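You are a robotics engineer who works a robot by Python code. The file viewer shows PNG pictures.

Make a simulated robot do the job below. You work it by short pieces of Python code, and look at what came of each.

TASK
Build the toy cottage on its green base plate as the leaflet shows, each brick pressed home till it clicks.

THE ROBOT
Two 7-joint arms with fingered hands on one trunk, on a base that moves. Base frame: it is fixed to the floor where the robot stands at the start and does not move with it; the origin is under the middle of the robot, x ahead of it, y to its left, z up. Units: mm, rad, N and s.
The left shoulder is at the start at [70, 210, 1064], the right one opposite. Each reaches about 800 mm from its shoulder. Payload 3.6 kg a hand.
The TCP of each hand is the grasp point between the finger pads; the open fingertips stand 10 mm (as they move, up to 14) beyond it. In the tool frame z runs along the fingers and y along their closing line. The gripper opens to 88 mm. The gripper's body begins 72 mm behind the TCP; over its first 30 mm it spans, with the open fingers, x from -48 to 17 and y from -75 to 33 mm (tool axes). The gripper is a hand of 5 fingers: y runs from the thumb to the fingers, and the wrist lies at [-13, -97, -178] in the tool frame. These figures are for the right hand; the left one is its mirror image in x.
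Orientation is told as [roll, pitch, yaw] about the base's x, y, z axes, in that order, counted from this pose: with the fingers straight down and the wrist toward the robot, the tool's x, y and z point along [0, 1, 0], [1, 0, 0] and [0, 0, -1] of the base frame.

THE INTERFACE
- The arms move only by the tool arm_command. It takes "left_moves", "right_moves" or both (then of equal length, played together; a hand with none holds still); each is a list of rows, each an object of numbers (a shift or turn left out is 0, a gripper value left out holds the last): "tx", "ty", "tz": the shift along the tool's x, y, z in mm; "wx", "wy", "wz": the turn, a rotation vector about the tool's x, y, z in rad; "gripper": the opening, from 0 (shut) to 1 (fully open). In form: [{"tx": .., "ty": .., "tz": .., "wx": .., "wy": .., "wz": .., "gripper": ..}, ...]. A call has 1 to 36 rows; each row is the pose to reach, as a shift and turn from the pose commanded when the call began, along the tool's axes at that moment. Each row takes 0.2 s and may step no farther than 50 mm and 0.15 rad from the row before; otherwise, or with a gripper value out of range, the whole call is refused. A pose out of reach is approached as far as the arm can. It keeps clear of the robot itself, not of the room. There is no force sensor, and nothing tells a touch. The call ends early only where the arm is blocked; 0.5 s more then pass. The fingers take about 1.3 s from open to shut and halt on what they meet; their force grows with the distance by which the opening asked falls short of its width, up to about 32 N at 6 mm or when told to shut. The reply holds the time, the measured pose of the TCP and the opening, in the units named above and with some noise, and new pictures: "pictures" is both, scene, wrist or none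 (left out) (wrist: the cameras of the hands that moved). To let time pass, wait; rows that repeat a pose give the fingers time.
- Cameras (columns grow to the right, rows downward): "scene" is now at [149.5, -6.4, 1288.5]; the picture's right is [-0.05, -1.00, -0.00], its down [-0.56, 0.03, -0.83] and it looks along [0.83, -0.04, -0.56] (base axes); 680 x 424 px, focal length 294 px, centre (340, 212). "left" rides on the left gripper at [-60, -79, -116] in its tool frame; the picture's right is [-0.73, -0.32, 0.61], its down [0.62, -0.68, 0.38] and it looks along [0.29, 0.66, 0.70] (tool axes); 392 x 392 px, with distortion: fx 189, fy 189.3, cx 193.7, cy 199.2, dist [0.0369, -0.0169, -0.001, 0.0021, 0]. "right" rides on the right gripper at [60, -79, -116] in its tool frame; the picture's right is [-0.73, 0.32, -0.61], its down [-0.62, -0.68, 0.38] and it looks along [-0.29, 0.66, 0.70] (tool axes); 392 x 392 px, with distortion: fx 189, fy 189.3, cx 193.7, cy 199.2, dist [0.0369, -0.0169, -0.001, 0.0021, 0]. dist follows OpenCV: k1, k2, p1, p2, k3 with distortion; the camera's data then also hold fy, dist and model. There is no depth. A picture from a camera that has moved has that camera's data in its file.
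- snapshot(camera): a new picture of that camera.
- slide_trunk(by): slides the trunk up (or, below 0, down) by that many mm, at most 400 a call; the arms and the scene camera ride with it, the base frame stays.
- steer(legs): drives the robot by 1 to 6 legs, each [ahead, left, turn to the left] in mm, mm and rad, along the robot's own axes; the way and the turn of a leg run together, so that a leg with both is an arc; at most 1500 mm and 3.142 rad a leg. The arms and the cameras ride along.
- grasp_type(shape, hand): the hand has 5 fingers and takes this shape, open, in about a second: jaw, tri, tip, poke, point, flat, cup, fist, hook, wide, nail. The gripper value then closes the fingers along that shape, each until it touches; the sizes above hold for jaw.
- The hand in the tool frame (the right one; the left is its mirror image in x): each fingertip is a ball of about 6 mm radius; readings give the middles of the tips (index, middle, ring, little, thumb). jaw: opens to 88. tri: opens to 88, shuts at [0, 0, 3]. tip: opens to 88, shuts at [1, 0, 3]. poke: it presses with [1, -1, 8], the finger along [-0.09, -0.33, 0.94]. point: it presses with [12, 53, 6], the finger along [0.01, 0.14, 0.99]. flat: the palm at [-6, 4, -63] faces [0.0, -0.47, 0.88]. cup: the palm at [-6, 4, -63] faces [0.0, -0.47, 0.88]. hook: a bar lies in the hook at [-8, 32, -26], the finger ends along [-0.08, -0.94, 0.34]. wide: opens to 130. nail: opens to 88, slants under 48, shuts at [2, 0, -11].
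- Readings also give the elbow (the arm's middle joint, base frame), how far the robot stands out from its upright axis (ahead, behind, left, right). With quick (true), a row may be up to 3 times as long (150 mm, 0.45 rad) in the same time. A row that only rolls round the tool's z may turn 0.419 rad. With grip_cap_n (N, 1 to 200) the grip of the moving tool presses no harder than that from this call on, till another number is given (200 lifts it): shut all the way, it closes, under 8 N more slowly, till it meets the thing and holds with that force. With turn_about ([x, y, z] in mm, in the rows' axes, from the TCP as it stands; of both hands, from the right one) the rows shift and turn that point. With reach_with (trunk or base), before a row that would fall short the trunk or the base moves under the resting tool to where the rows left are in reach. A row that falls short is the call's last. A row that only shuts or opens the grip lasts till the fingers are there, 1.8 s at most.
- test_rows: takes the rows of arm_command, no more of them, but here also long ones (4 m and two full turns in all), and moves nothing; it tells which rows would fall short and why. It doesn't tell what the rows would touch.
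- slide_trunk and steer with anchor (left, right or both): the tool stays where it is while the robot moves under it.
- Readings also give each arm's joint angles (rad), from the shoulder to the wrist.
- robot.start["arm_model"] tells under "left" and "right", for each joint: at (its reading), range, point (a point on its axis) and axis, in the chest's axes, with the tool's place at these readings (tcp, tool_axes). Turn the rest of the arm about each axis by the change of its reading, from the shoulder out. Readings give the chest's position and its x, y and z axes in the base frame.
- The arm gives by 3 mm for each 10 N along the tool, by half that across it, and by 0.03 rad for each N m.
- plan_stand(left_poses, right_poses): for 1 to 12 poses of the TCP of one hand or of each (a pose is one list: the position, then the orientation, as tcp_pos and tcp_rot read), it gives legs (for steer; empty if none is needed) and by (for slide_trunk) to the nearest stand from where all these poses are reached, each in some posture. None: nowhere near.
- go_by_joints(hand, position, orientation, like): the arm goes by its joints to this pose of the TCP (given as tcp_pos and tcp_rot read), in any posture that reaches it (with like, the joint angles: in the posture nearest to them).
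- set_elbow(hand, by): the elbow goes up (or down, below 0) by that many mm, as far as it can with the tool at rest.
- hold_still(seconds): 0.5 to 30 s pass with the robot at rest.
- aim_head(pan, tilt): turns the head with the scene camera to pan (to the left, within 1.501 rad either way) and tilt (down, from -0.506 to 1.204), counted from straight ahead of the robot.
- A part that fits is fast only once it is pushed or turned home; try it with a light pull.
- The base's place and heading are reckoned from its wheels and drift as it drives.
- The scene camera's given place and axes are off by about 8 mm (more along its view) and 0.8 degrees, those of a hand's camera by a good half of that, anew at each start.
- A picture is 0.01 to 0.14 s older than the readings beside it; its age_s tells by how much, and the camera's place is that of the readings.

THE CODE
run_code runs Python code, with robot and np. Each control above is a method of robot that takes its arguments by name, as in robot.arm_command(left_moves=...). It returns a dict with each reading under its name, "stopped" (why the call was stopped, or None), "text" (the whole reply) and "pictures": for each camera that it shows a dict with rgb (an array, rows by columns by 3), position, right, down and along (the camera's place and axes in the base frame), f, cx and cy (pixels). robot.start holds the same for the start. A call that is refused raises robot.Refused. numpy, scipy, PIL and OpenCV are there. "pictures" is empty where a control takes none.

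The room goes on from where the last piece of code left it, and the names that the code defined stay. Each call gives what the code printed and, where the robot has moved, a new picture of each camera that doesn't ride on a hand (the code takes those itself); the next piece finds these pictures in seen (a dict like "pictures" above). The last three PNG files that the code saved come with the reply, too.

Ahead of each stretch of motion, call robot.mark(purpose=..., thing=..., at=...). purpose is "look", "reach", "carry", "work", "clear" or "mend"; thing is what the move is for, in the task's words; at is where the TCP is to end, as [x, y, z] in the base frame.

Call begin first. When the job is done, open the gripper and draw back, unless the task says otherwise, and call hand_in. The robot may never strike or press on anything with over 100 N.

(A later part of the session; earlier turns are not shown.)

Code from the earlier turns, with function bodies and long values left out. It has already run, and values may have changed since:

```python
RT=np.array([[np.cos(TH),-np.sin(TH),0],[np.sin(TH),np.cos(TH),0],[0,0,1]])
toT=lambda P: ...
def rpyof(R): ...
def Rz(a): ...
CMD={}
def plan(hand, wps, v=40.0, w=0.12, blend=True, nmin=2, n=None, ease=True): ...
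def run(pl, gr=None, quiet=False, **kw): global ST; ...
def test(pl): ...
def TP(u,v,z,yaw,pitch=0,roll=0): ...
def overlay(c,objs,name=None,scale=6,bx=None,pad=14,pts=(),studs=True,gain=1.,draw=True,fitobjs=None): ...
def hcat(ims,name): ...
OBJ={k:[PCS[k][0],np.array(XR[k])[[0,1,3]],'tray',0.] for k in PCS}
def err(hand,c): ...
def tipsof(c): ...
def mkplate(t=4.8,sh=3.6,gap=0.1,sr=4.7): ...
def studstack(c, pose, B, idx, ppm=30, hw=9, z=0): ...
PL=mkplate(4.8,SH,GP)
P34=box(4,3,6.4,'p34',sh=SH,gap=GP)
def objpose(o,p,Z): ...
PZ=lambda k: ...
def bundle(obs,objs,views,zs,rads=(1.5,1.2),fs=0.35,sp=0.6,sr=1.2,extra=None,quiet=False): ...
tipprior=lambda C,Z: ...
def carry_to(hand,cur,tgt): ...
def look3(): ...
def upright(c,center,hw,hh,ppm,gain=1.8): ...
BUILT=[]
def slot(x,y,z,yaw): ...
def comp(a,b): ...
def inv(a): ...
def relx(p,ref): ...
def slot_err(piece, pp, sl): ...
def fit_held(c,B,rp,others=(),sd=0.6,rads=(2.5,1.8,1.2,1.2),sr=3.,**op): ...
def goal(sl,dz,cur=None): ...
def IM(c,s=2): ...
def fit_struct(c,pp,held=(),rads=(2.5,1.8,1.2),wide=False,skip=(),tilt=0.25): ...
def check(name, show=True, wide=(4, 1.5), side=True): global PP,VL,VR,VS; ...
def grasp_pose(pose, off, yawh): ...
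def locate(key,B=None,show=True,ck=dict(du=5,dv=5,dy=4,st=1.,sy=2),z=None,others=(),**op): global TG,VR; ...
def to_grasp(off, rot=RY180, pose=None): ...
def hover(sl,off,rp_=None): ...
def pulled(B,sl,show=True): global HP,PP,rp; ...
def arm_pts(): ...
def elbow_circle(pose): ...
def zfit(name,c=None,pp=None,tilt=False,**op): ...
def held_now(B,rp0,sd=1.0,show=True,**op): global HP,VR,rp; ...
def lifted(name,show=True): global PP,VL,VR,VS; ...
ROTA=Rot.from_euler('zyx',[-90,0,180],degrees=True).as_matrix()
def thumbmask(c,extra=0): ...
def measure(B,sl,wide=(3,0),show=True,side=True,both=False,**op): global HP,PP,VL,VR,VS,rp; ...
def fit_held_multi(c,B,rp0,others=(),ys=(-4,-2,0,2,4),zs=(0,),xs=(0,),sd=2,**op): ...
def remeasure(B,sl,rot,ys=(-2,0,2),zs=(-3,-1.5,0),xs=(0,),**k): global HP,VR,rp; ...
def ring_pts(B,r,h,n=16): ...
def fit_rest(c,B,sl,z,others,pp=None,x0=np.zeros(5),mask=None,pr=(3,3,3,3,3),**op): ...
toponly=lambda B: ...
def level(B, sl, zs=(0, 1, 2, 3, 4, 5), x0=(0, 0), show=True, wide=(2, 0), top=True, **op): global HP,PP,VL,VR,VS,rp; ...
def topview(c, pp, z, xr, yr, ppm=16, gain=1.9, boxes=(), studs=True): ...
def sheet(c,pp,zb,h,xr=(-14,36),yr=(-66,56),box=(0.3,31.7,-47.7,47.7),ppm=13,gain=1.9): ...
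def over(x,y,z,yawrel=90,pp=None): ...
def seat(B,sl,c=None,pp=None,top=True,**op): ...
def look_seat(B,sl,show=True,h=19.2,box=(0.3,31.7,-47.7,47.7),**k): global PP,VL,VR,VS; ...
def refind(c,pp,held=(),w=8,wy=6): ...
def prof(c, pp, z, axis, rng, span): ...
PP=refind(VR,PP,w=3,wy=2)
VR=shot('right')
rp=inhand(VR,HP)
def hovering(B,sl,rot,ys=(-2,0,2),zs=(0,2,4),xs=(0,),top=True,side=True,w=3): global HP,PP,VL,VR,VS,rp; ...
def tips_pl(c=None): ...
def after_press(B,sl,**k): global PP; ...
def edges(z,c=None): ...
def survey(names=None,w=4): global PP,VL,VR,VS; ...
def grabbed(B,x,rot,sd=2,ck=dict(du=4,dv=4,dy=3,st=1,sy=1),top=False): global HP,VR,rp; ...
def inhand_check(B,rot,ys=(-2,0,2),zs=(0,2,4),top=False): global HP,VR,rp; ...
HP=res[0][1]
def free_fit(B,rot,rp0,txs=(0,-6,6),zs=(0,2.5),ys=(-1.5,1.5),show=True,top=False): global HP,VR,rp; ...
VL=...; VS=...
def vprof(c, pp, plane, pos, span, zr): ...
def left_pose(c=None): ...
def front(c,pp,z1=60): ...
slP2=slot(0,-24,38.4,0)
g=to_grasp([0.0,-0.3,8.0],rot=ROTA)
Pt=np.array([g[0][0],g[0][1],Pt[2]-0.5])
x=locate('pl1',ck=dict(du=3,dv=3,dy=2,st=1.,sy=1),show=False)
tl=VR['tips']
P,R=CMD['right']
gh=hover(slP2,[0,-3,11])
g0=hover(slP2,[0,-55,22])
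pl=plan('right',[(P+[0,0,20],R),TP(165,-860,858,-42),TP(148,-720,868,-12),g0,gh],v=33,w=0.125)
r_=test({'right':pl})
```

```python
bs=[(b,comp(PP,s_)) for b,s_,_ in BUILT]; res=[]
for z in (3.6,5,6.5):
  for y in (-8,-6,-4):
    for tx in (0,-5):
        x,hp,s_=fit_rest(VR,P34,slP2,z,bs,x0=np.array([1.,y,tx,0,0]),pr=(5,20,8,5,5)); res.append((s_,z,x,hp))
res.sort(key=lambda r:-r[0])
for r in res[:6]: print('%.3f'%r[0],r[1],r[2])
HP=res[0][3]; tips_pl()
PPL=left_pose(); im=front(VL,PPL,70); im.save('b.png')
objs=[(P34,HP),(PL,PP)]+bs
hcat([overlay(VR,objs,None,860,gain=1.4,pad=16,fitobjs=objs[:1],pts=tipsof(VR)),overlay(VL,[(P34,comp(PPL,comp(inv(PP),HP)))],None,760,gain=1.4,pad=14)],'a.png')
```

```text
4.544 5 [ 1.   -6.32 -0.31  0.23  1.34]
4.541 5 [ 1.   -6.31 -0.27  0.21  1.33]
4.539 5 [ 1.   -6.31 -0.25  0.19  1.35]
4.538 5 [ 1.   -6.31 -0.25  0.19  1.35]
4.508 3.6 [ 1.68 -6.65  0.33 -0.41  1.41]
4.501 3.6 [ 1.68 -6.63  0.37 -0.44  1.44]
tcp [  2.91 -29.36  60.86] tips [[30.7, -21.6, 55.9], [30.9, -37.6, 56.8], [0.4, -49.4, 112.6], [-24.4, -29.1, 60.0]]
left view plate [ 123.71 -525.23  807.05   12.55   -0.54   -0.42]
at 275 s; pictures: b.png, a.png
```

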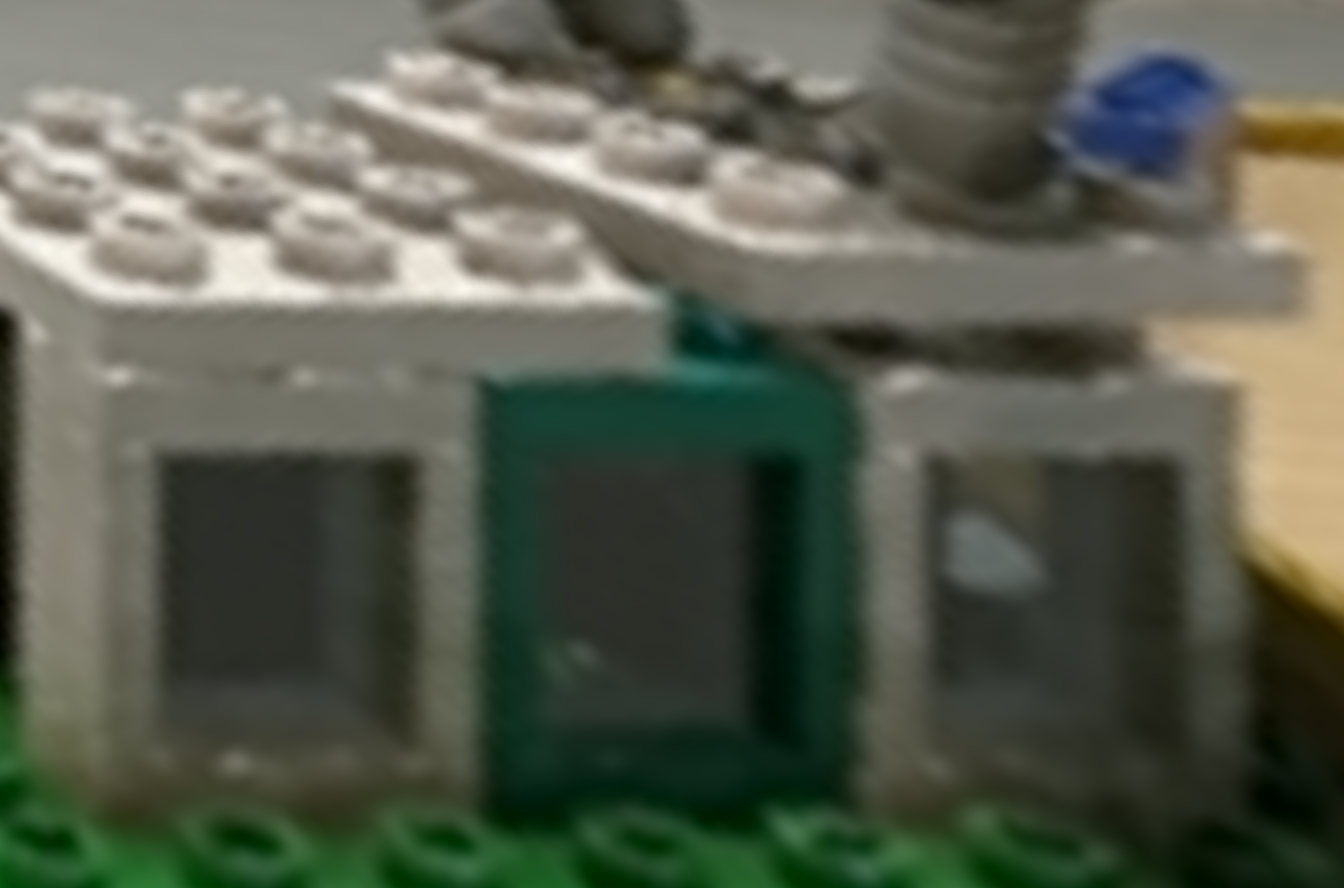

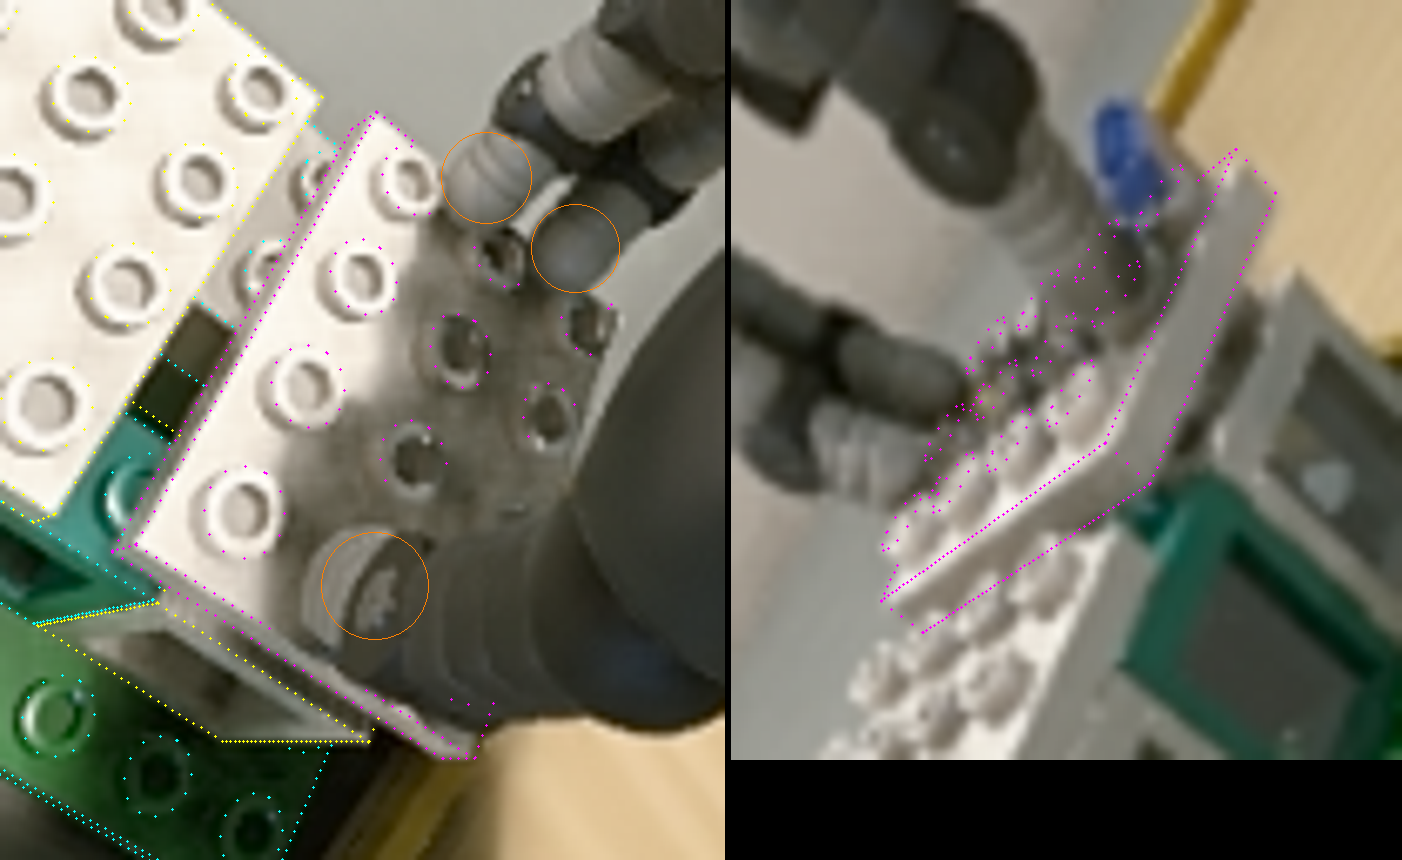

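```python
P,R=CMD['right']; e_=err('right',VR)
pose2=comp(PP,(slP2[0]+[1.4,-6.5,3.8],Rz(np.radians(1.4))@slP2[1])); TG=pose2
g=to_grasp([0,0,5.8],rot=ROTA,pose=pose2); print(toT(g[0]),toT(P),np.degrees(rpyof(RT.T@g[1])))
robot.mark(purpose='mend',thing='white 3x4 plate',at=[float(a) for a in g[0]])
ps=[(P+[0,0,4],R),(P+[0,0,6],R),(g[0]+[0,0,18],g[1]),(g[0]+[0,0,16],g[1]),(g[0]+[0,0,7],g[1]),g]
run({'right':ps},{'right':[None,None,0.75,0.86,0.86,0.86]})
level(P34,slP2,zs=(3.6,4.4),x0=(1.4,-6.5),top=False); tips_pl();
```

```text
[ 129.69 -552.02  854.14] [ 131.01 -550.58  866.96] [-0.39  0.52 13.88]
right T [ 127.98 -554.77  853.5 ] rpy [-0.4   0.06 13.97] meas-cmd [-1.71 -2.75 -0.64] [ 0.1  -0.45  0.09] open 78.5 elbowT [  86. -850. 1151.] q [ 1.4   0.7  -2.09  2.29  0.36 -1.32  1.83] stopped None
z 3.6 xy [ 1.52 -6.94] yaw 0.94 score 4.532
z 4.4 xy [ 1.03 -6.68] yaw 0.93 score 4.567
plate [ 120.83 -524.51  805.01   12.47    0.21   -0.01] arm [-1.7  -2.52 -1.52] in hand [-0.03  0.62  3.93] [[7.6, 43.5, 3.6], [-8.1, 44.6, 4.0], [-0.3, -44.9, 2.8]]
tcp [  0.39 -30.65  46.73] tips [[43.7, -21.9, 43.2], [45.2, -37.6, 42.8], [-4.8, -51.7, 93.9], [-44.5, -32.1, 43.9]]
at 277 s; pictures: scene, a.png
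```

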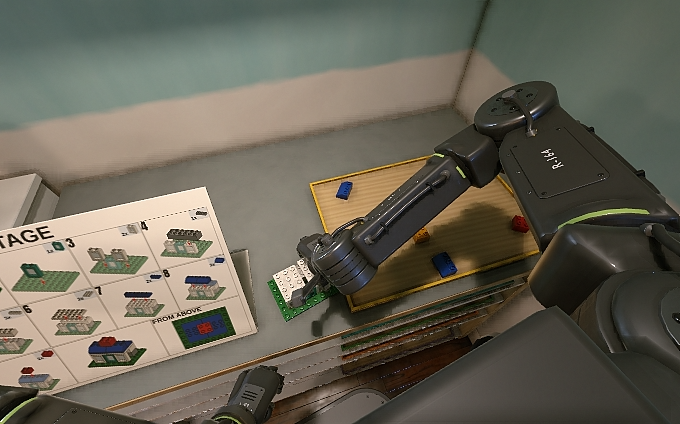

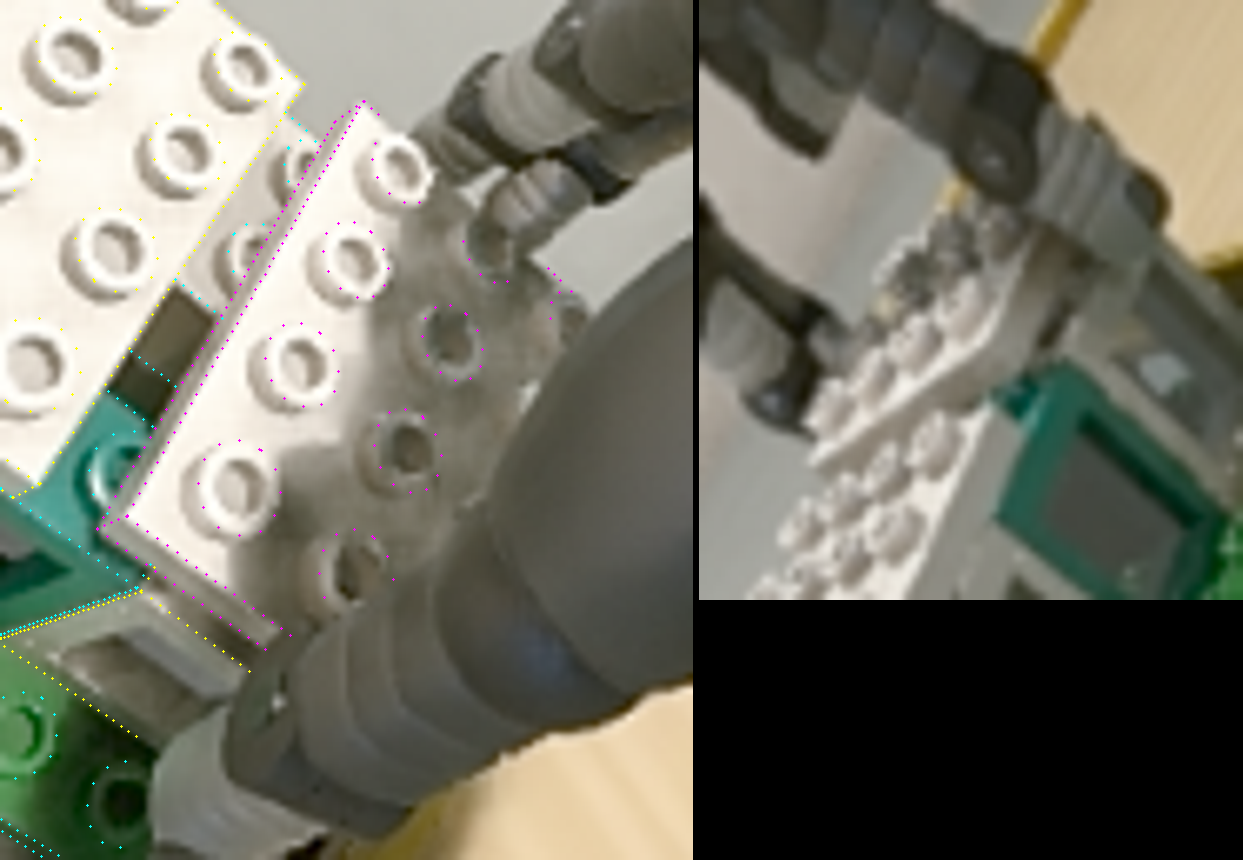

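```python
P,R=CMD['right']; g=(P+[0,0,1.2]+0.6*R[:,1],R)
run({'right':[g]*5},{'right':[0.78,0.64,0.64,0.64,0.64]},grip_cap_n=5)
hovering(P34,slP2,ROTA,ys=(-1.5,0,1.5),zs=(0,1.5),top=False)
```

```text
right T [ 128.49 -555.54  853.3 ] rpy [-0.4   0.06 13.97] meas-cmd [-1.78 -3.66 -2.03] [ 0.1  -0.45  0.09] open 59.6 elbowT [  87. -851. 1150.] q [ 1.4   0.7  -2.09  2.29  0.36 -1.32  1.83] stopped None
4.9390 [ 0.07 -2.1   4.49] [ 0.51  1.21 -0.17]
4.9349 [ 0.09 -2.13  4.46] [ 0.55  1.23 -0.17]
3.9120 [-1.34  1.08  7.8 ] [ 1.3  -0.37  0.26]
3.7930 [-1.04  0.32  7.04] [ 3.96 -0.29  1.02]
plate [ 121.69 -524.65  806.82   12.5     0.06   -0.04] | arm [-1.17 -3.11 -1.2 ] [[6.8, 34.5, 2.7], [-7.3, 34.9, 2.8], [-0.5, -36.7, 3.0]]
PIECE-SLOT shift [-0.77 -6.84  5.23] turn [0.95 0.44 1.64]
at 279 s; pictures: scene, a.png
```

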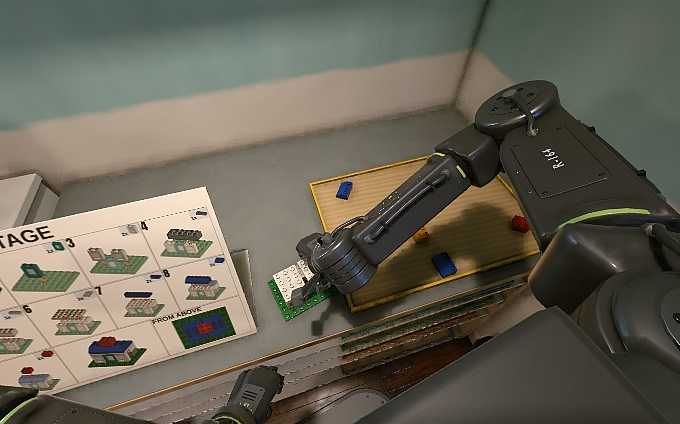

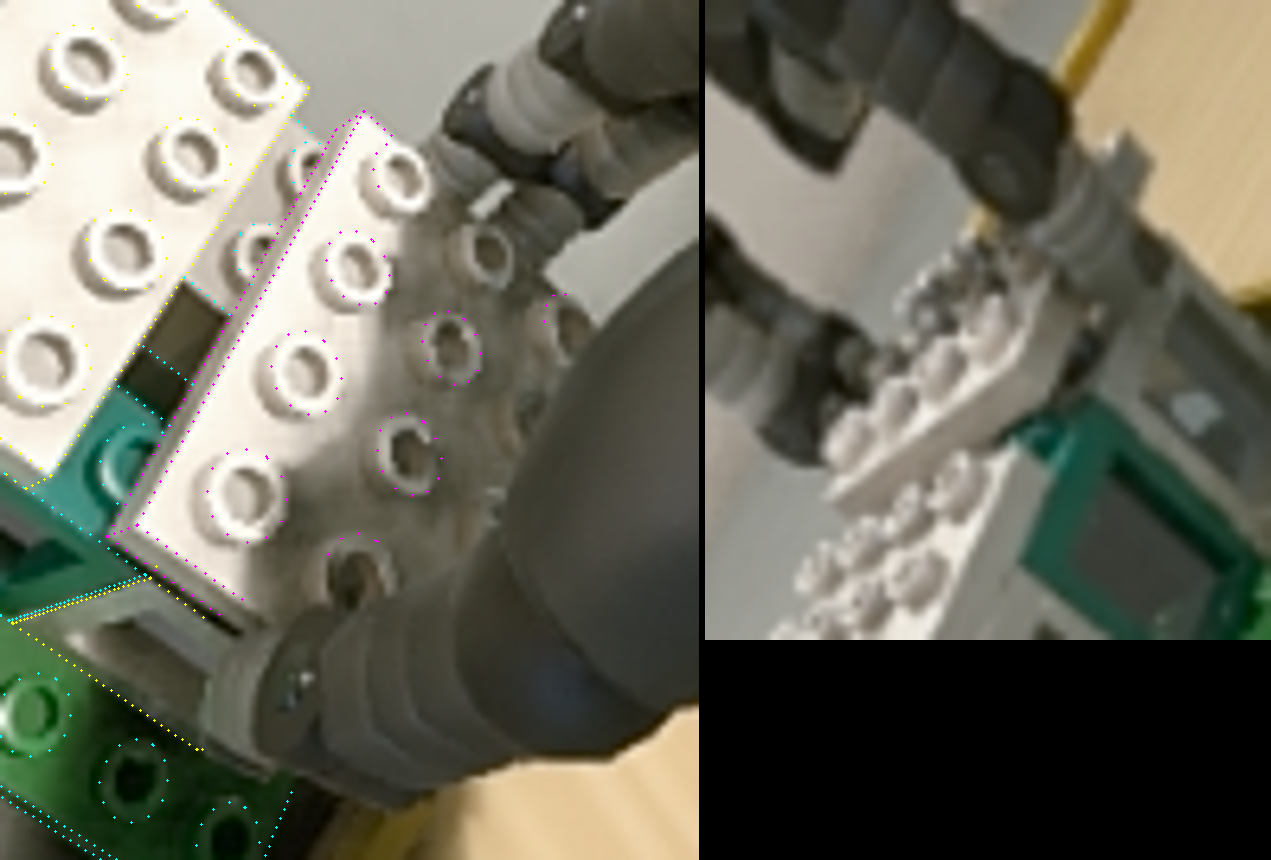

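```python
P,R=CMD['right']; g=goal(slP2,6.0); g=(g[0]-0.4*PP[1][:,0],g[1])
robot.mark(purpose='carry',thing='white 3x4 plate',at=[float(a) for a in g[0]])
run({'right':[(P+[0,0,1.2],R),(0.5*(P+g[0])+[0,0,0.6],g[1]),g]}); hovering(P34,slP2,ROTA,ys=(-1.5,0,1.5),zs=(0,1.5),top=False)
```

```text
right T [ 127.93 -548.2   855.1 ] rpy [-1.32 -0.46 12.02] meas-cmd [-1.26 -3.08 -0.98] [ 0.14 -0.52 -0.21] open 59.6 elbowT [  93. -841. 1142.] q [ 1.39  0.67 -2.07  2.29  0.37 -1.38  1.85] stopped None
5.2387 [ 0.15 -2.1   4.51] [ 0.49  1.55 -0.29]
5.2379 [ 0.16 -2.12  4.49] [ 0.52  1.56 -0.28]
5.2360 [ 0.17 -2.15  4.46] [ 0.56  1.55 -0.27]
5.2324 [ 0.16 -2.1   4.5 ] [ 0.5   1.55 -0.31]
plate [ 119.86 -524.87  807.03   12.53    0.29   -0.05] | arm [-1.32 -3.31 -0.28] [[6.8, 34.5, 2.7], [-7.3, 34.9, 2.8], [-0.5, -36.7, 3.0]]
PIECE-SLOT shift [ 0.28 -0.94  6.52] turn [ 0.32 -0.09 -0.16]
at 280 s; pictures: scene, a.png
```

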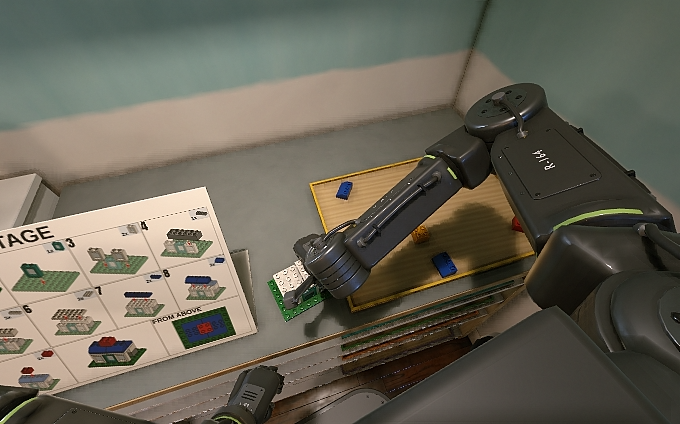

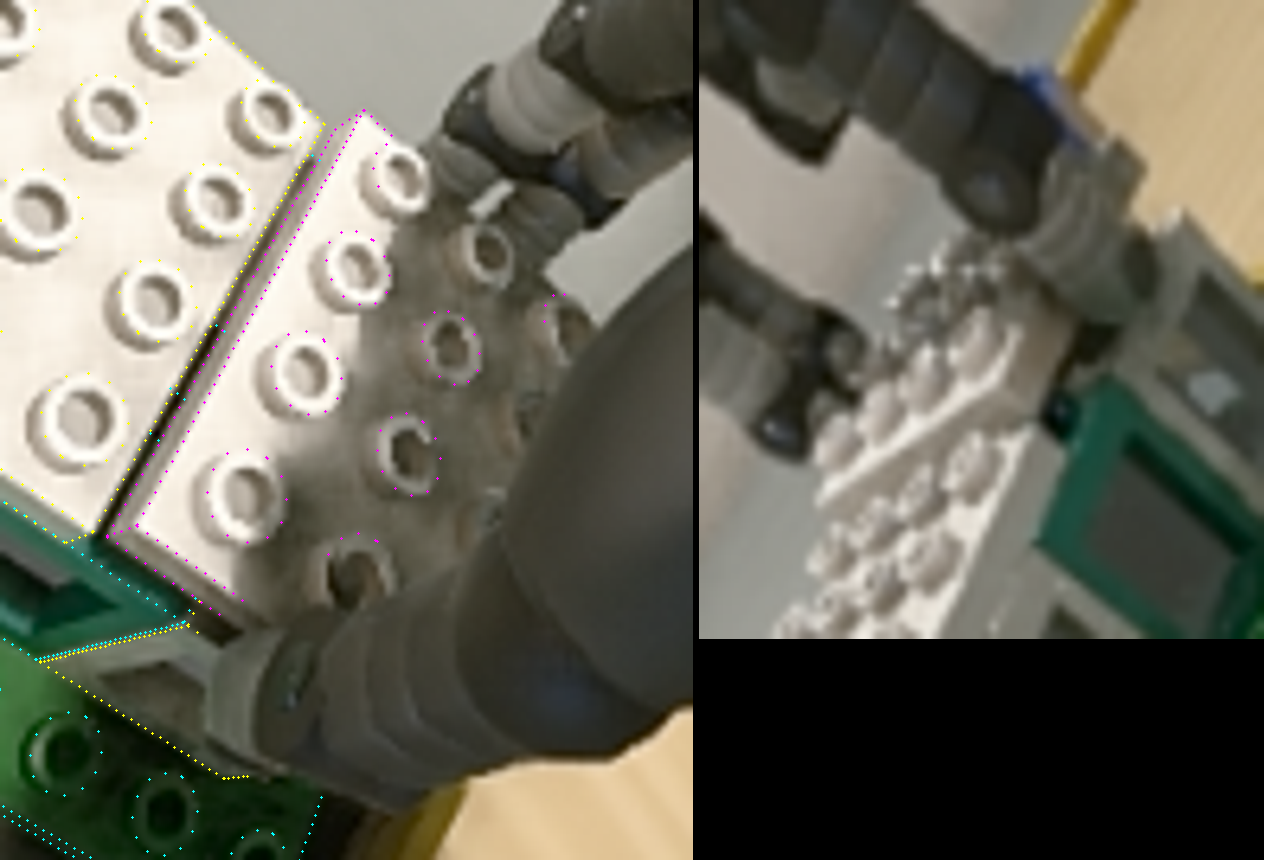

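```python
P,R=CMD['right']; ex,ey=PP[1][:,0],PP[1][:,1]; d_=-0.5*ex+1.2*ey
run({'right':[(P+0.7*d_+[0,0,-1.3],R),(P+d_+[0,0,-2.2],R),(P+d_+[0,0,-3.6],R)]}); level(P34,slP2,zs=(2,3,4,5),top=False); seat(P34,slP2,top=False);
```

```text
right T [ 128.1 -546.   852.6] rpy [-1.15 -0.34 12.14] meas-cmd [-0.34 -1.94  0.12] [ 0.28 -0.37 -0.1 ] open 58.4 elbowT [  94. -838. 1146.] q [ 1.4   0.65 -2.09  2.28  0.37 -1.38  1.87] stopped None
z 2 xy [ 1.02 -0.62] yaw -0.01 score 5.113
z 3 xy [ 0.4  -0.23] yaw 0.01 score 5.208
z 4 xy [-0.18  0.18] yaw 0.01 score 5.275
z 5 xy [-0.82  0.66] yaw -0.09 score 4.985
plate [ 119.45 -525.07  805.61   12.48    0.32   -0.01] arm [-1.12 -2.72 -0.43] in hand [-0.27 -2.02  3.48] [[6.8, 34.5, 2.7], [-7.3, 34.9, 2.8], [0.0, -37.5, 2.1]]
SEAT dz 3.91 tilt x -0.76 y -0.05 sd [0.09 0.2  0.16] corners [(-1, -1, 4.2), (-1, 1, 3.6), (1, -1, 4.3), (1, 1, 3.6)]
at 281 s; pictures: scene, a.png
```

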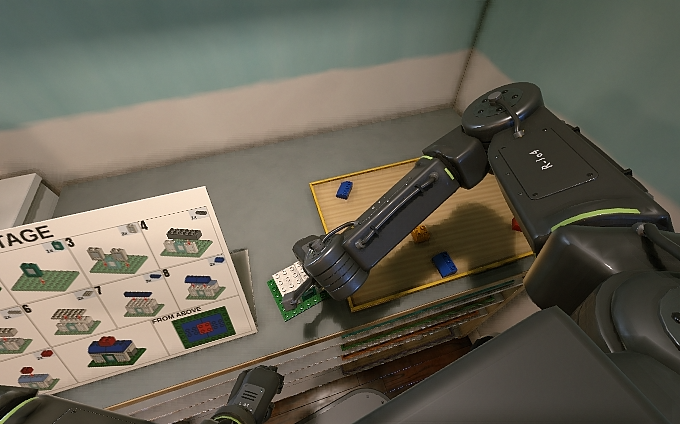

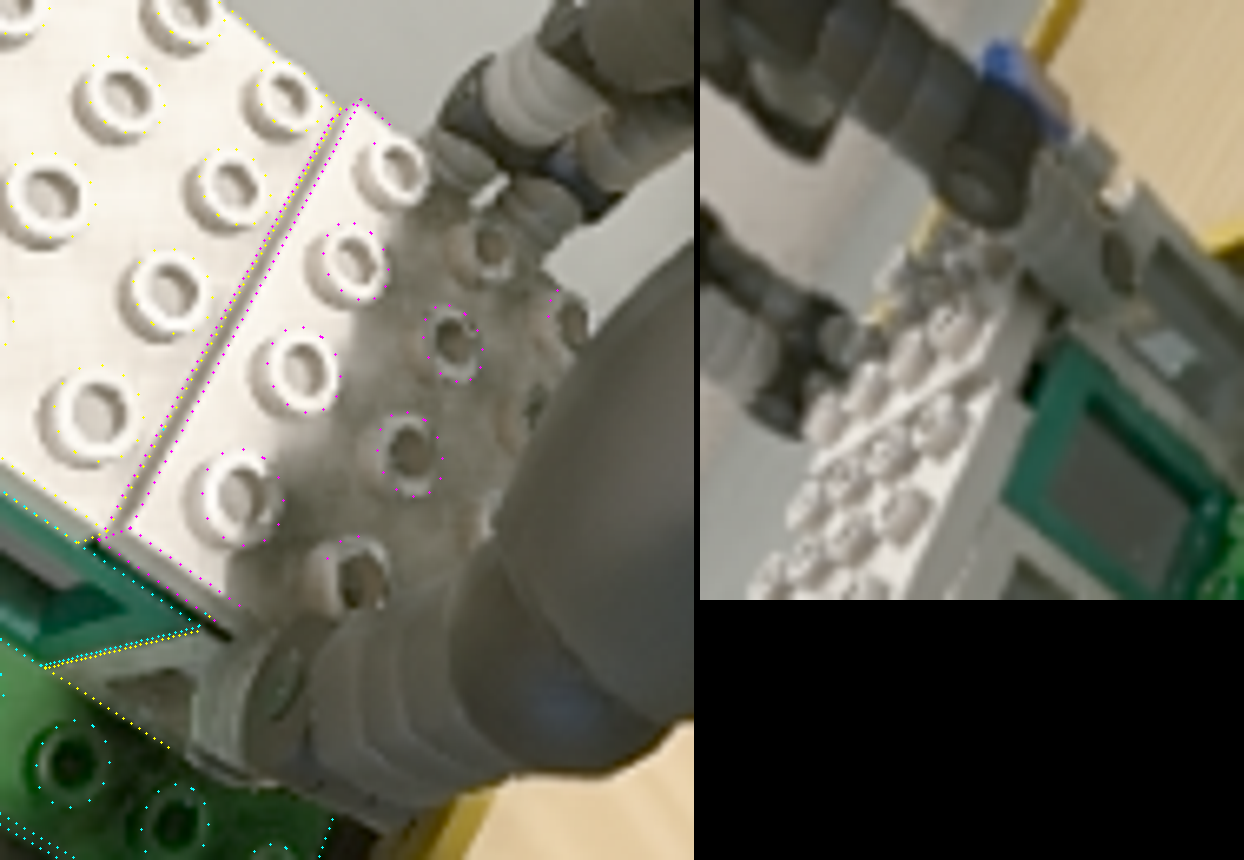

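```python
P,R=CMD['right']; gh=over(1.5,-23,66,0); print(toT(gh[0]),toT(P))
ps=[(P,R),(P,R),(P+[0,0,12],R),gh,gh]
robot.mark(purpose='work',thing='white 3x4 plate',at=[float(a) for a in over(0.5,-24,56,0)[0]])
run({'right':ps},{'right':[0.76,0.82,0.82,0.80,0.06]},grip_cap_n=200)
level(P34,slP2,zs=(2,3,4,5),top=False); seat(P34,slP2,top=False); tips_pl();
```

```text
[ 126.24 -547.11  871.61] [ 128.44 -544.06  852.48]
right T [ 124.56 -549.82  869.9 ] rpy [ 0.34 -0.57 12.19] meas-cmd [-1.68 -2.71 -1.71] [ 0.46 -0.49 -0.28] open 5.4 elbowT [  87. -850. 1155.] q [ 1.42  0.7  -2.06  2.34  0.39 -1.38  1.86] stopped None
z 2 xy [ 0.76 -0.42] yaw 0.03 score 4.879
z 3 xy [ 0.31 -0.14] yaw 0.06 score 5.102
z 4 xy [-0.15  0.17] yaw 0.09 score 5.201
z 5 xy [-0.62  0.46] yaw 0.14 score 5.221
plate [ 120.93 -524.63  806.51   12.47    0.16    0.03] arm [-1.83 -3.01 -1.01] in hand [ 2.2   1.59 21.43] [[6.9, 7.8, 3.2], [-7.1, 8.1, 4.2], [-0.8, -8.3, 2.1]]
SEAT dz 3.61 tilt x -0.08 y 0.10 sd [0.09 0.18 0.14] corners [(-1, -1, 3.7), (-1, 1, 3.6), (1, -1, 3.6), (1, 1, 3.5)]
tcp [ -2.5  -25.86  64.79] tips [[5.4, -19.0, 61.7], [5.6, -33.0, 60.7], [-8.9, -47.3, 109.9], [-10.8, -26.6, 62.6]]
at 285 s; pictures: scene, a.png
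```

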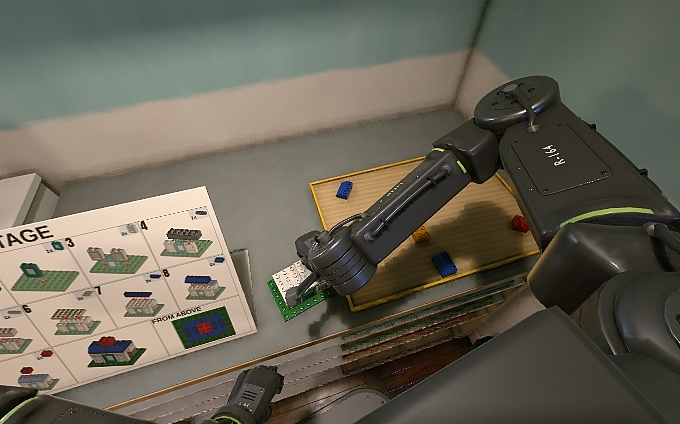

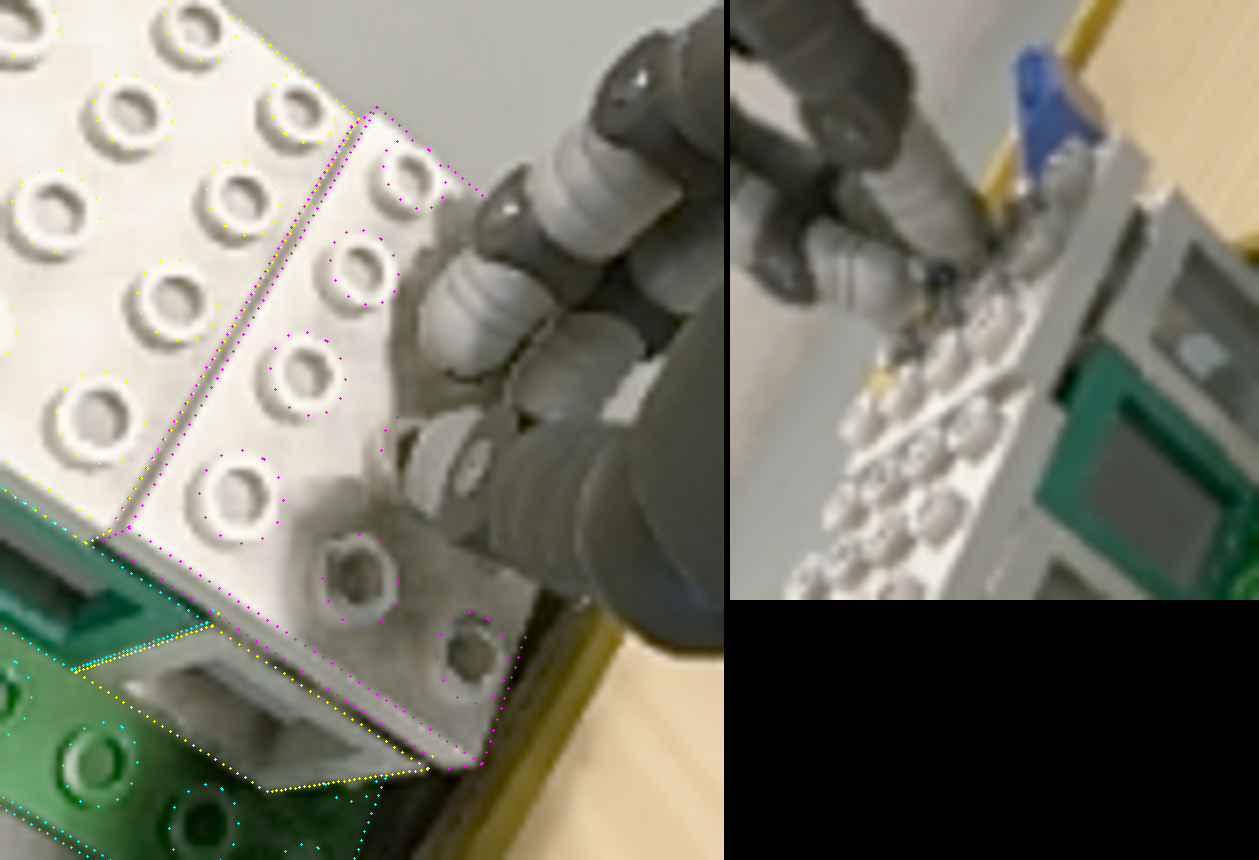

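```python
import inspect
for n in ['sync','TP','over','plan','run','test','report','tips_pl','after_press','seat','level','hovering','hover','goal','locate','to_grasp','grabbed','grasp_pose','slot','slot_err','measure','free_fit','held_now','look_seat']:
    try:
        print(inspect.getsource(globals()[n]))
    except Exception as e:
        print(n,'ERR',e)
```

```text
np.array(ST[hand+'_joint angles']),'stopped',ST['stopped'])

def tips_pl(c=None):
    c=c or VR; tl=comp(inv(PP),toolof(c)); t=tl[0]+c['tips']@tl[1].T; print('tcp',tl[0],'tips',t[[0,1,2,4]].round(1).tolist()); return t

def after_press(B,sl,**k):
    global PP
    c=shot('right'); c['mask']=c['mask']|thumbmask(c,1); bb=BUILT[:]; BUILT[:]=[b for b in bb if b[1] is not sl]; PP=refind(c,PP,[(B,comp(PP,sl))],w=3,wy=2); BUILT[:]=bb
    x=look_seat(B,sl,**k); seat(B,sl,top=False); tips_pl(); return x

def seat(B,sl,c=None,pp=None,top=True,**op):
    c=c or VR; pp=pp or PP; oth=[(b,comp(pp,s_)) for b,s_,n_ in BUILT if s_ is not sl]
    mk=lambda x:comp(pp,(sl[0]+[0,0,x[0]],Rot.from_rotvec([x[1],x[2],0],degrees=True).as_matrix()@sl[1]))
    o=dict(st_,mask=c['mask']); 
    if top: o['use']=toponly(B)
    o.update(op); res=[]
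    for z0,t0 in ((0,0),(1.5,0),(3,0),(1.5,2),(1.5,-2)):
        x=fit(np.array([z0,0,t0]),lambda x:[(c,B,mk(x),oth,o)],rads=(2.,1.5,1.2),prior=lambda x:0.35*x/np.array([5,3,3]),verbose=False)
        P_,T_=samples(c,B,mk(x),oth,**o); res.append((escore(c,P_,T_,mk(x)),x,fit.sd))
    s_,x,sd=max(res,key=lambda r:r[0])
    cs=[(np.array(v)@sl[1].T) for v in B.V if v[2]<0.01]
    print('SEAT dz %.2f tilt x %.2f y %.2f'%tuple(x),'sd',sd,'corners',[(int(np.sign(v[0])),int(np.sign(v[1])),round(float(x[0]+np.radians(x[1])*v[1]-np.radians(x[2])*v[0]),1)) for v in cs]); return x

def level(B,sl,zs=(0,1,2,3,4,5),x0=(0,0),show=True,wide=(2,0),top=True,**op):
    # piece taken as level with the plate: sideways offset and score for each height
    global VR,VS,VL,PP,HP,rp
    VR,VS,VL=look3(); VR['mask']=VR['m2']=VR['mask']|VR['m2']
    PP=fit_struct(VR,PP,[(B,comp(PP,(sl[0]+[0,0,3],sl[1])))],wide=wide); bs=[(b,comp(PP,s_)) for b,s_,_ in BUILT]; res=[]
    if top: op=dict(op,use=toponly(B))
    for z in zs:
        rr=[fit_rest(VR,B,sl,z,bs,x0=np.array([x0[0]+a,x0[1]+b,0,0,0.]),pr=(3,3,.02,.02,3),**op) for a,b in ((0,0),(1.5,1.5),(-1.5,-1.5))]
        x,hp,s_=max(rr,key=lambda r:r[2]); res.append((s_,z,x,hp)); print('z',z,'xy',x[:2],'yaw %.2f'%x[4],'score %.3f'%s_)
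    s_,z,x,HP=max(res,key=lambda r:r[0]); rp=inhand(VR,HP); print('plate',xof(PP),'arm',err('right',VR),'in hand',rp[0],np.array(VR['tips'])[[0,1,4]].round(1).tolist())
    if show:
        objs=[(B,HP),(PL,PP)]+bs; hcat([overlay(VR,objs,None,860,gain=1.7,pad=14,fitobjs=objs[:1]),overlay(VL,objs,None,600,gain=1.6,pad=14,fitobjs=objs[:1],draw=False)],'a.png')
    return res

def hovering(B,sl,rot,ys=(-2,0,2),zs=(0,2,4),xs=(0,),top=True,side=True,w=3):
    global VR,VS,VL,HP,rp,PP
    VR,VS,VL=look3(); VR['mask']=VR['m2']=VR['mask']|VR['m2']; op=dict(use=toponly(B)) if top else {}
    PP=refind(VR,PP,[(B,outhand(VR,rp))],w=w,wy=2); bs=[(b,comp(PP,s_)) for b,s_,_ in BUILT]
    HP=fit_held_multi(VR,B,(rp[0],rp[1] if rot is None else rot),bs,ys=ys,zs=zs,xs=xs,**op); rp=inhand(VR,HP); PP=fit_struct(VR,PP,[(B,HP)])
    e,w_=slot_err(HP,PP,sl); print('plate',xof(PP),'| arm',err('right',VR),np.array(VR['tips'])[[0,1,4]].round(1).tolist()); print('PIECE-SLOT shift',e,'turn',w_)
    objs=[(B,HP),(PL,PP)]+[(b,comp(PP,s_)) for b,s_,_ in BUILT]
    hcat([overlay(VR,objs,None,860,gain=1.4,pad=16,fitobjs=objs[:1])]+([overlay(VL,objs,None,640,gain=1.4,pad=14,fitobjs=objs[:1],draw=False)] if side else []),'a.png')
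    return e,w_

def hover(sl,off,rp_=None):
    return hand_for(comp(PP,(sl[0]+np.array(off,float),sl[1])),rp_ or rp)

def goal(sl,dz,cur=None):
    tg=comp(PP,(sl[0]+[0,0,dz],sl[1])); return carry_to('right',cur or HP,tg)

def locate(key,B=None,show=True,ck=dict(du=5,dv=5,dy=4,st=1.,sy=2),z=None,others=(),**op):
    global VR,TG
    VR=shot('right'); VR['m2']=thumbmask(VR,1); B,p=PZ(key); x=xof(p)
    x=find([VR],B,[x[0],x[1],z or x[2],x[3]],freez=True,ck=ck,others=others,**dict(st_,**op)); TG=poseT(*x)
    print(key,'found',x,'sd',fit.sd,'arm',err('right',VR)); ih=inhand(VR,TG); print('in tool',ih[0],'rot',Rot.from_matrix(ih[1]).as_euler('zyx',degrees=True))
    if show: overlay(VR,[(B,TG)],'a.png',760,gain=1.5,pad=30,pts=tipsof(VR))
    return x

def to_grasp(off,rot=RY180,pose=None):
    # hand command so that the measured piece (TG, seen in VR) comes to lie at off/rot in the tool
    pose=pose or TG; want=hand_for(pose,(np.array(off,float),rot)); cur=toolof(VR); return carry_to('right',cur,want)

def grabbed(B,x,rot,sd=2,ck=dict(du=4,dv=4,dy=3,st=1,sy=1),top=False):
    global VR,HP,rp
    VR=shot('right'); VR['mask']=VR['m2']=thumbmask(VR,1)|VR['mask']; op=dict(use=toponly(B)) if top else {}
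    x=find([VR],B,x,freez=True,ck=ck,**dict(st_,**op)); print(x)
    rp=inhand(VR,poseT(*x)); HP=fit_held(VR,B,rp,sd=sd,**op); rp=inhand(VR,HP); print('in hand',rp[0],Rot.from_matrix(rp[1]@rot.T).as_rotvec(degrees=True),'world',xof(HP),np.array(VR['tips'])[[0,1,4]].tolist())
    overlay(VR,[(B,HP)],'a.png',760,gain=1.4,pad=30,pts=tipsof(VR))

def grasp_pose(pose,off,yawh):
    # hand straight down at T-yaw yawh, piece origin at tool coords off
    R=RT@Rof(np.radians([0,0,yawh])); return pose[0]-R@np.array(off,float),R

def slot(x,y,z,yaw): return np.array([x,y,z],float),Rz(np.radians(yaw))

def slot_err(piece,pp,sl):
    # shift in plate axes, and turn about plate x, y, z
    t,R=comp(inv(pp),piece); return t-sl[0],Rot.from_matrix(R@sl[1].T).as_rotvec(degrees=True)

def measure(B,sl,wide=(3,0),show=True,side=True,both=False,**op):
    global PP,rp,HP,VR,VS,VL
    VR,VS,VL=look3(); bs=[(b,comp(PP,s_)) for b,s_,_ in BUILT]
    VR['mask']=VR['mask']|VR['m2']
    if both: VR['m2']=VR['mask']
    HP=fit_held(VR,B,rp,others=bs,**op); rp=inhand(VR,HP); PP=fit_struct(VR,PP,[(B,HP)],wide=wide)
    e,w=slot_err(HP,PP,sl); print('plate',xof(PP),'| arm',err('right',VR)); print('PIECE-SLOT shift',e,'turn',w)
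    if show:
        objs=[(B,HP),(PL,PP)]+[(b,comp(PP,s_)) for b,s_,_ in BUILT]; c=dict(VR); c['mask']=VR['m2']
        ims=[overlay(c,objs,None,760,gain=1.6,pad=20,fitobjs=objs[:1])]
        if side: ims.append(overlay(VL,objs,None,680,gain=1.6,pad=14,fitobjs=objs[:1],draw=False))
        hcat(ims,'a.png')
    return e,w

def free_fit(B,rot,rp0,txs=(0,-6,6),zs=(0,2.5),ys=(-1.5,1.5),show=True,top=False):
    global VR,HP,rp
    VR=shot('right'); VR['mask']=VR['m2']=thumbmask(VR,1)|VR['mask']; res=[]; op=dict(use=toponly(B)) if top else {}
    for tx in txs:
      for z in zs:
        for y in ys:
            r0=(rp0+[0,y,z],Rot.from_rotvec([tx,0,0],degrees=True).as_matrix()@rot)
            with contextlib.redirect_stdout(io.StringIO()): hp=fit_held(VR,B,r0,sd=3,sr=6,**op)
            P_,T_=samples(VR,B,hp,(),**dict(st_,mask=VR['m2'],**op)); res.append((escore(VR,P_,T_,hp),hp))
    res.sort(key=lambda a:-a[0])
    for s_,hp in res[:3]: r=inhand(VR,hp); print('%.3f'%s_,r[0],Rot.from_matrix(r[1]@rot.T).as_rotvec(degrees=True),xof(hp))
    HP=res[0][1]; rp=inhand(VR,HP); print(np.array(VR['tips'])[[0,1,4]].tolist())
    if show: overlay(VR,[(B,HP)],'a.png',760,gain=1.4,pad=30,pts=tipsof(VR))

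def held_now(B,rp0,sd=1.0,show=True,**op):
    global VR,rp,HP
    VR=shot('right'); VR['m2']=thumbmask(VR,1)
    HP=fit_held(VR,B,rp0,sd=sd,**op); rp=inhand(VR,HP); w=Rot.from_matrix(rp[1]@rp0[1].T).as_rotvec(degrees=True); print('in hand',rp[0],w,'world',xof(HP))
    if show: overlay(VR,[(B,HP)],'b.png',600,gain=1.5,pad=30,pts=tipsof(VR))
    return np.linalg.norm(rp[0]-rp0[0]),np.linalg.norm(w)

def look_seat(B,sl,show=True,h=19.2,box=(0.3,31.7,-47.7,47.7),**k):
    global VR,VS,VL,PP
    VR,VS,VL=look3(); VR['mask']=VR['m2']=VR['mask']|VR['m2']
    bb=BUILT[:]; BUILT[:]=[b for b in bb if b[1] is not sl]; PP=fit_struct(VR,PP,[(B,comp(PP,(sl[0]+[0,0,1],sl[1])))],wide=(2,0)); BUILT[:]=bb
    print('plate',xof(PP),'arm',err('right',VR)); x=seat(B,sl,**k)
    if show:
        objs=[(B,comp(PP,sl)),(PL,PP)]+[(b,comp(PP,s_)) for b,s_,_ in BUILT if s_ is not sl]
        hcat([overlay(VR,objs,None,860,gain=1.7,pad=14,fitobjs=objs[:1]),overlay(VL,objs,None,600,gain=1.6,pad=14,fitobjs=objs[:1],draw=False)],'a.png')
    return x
at 285 s; pictures: none, as the robot has not moved
```

```python
x=look_seat(P34,slP2); tips_pl()
from PIL import Image
Image.fromarray(VS['rgb']).resize((1360,848),Image.LANCZOS).save('b.png')
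print(OBJ.keys()); print({k:OBJ[k][1] for k in OBJ})
```

```text
plate [ 120.92 -524.63  806.52   12.45    0.13    0.04] arm [-1.83 -3.01 -1.01]
SEAT dz 3.71 tilt x -0.21 y 0.15 sd [0.1  0.19 0.15] corners [(-1, -1, 3.9), (-1, 1, 3.7), (1, -1, 3.7), (1, 1, 3.5)]
tcp [ -2.45 -25.85  64.79] tips [[5.4, -19.0, 61.7], [5.7, -33.0, 60.6], [-8.8, -47.3, 109.9], [-10.7, -26.6, 62.6]]
Traceback (most recent call last):
  File "code199", line 3, in <module>
    Image.fromarray(VS['rgb']).resize((1360,848),Image.LANCZOS).save('b.png')
    ~~~~~~~~~~~~~~~^^^^^^^^^^^
TypeError: Cannot handle this data type: (1, 1, 3), <f8
at 285 s; pictures: a.png
```

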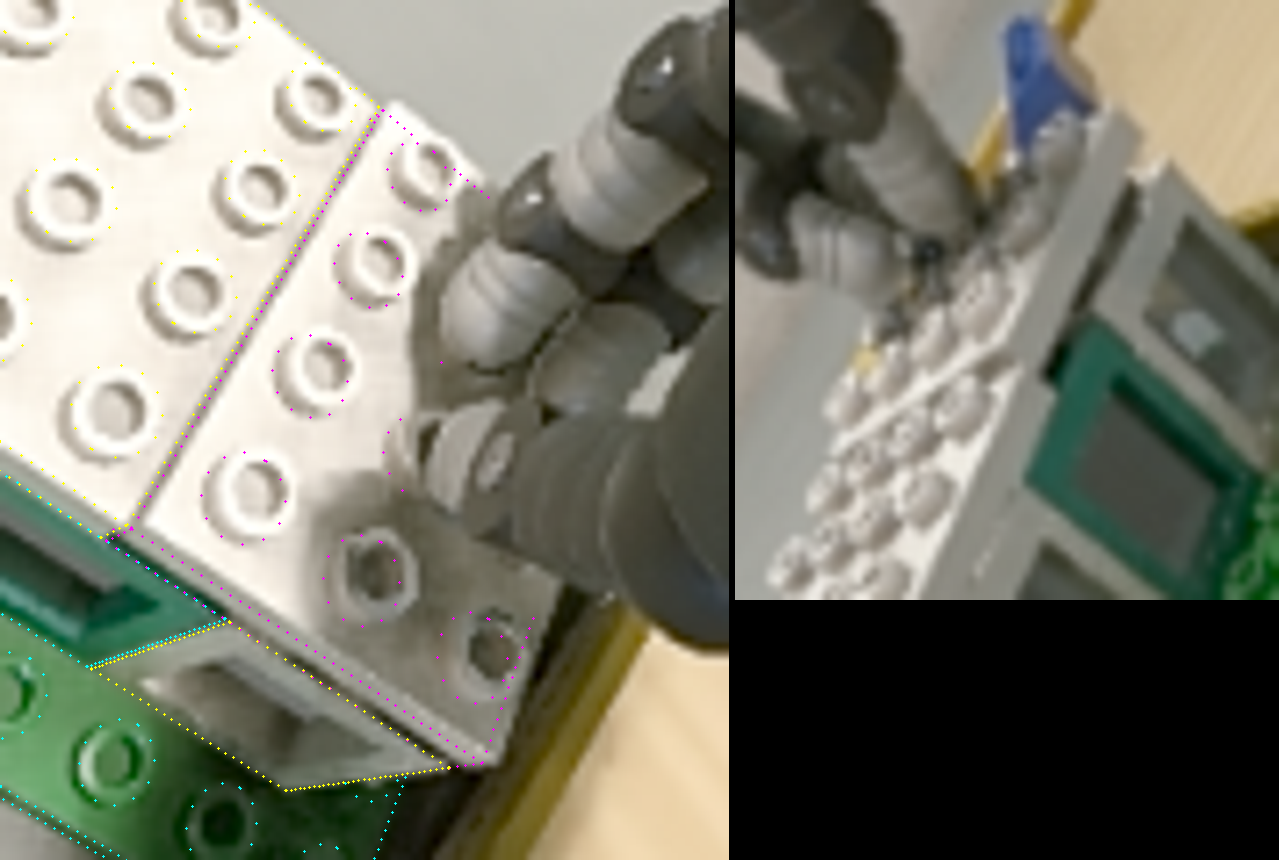

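```python
P0,R0=CMD['right']
d=PP[1]@np.array([2.7,1.5,0.])
dn=np.array([0,0,-1.])
robot.mark(purpose='work',thing='white 3x4 plate',at=(P0+d+dn*8).round(1).tolist())
ps=[(P0+d*0.8+dn*1,R0),(P0+d+dn*3,R0),(P0+d+dn*8,R0),(P0+d+dn*14,R0),(P0+d+dn*19,R0),(P0+d+dn*23,R0)]
run({'right':ps},{'right':0.06},grip_cap_n=200)
x=after_press(P34,slP2)
```

```text
right T [ 121.88 -546.12  863.4 ] rpy [ 0.63 -0.57 12.36] meas-cmd [-6.68 -1.06 14.8 ] [ 0.74 -0.42 -0.11] open 7.8 elbowT [  91. -844. 1148.] q [ 1.42  0.68 -2.08  2.31  0.38 -1.35  1.87] stopped None
plate [ 121.39 -523.96  806.19   12.44    0.11   -0.03] arm [-6.87 -1.52 14.72]
SEAT dz 0.59 tilt x -0.33 y -0.97 sd [0.15 0.24 0.21] corners [(-1, -1, 0.2), (-1, 1, -0.1), (1, -1, 1.3), (1, 1, 1.0)]
SEAT dz -0.10 tilt x 0.44 y -0.14 sd [0.1  0.19 0.14] corners [(-1, -1, -0.4), (-1, 1, 0.0), (1, -1, -0.2), (1, 1, 0.2)]
tcp [ -4.99 -22.59  57.03] tips [[-1.8, -15.3, 55.9], [-0.1, -30.0, 55.3], [-10.8, -44.1, 105.4], [-10.4, -24.6, 56.6]]
at 287 s; pictures: scene, a.png
```

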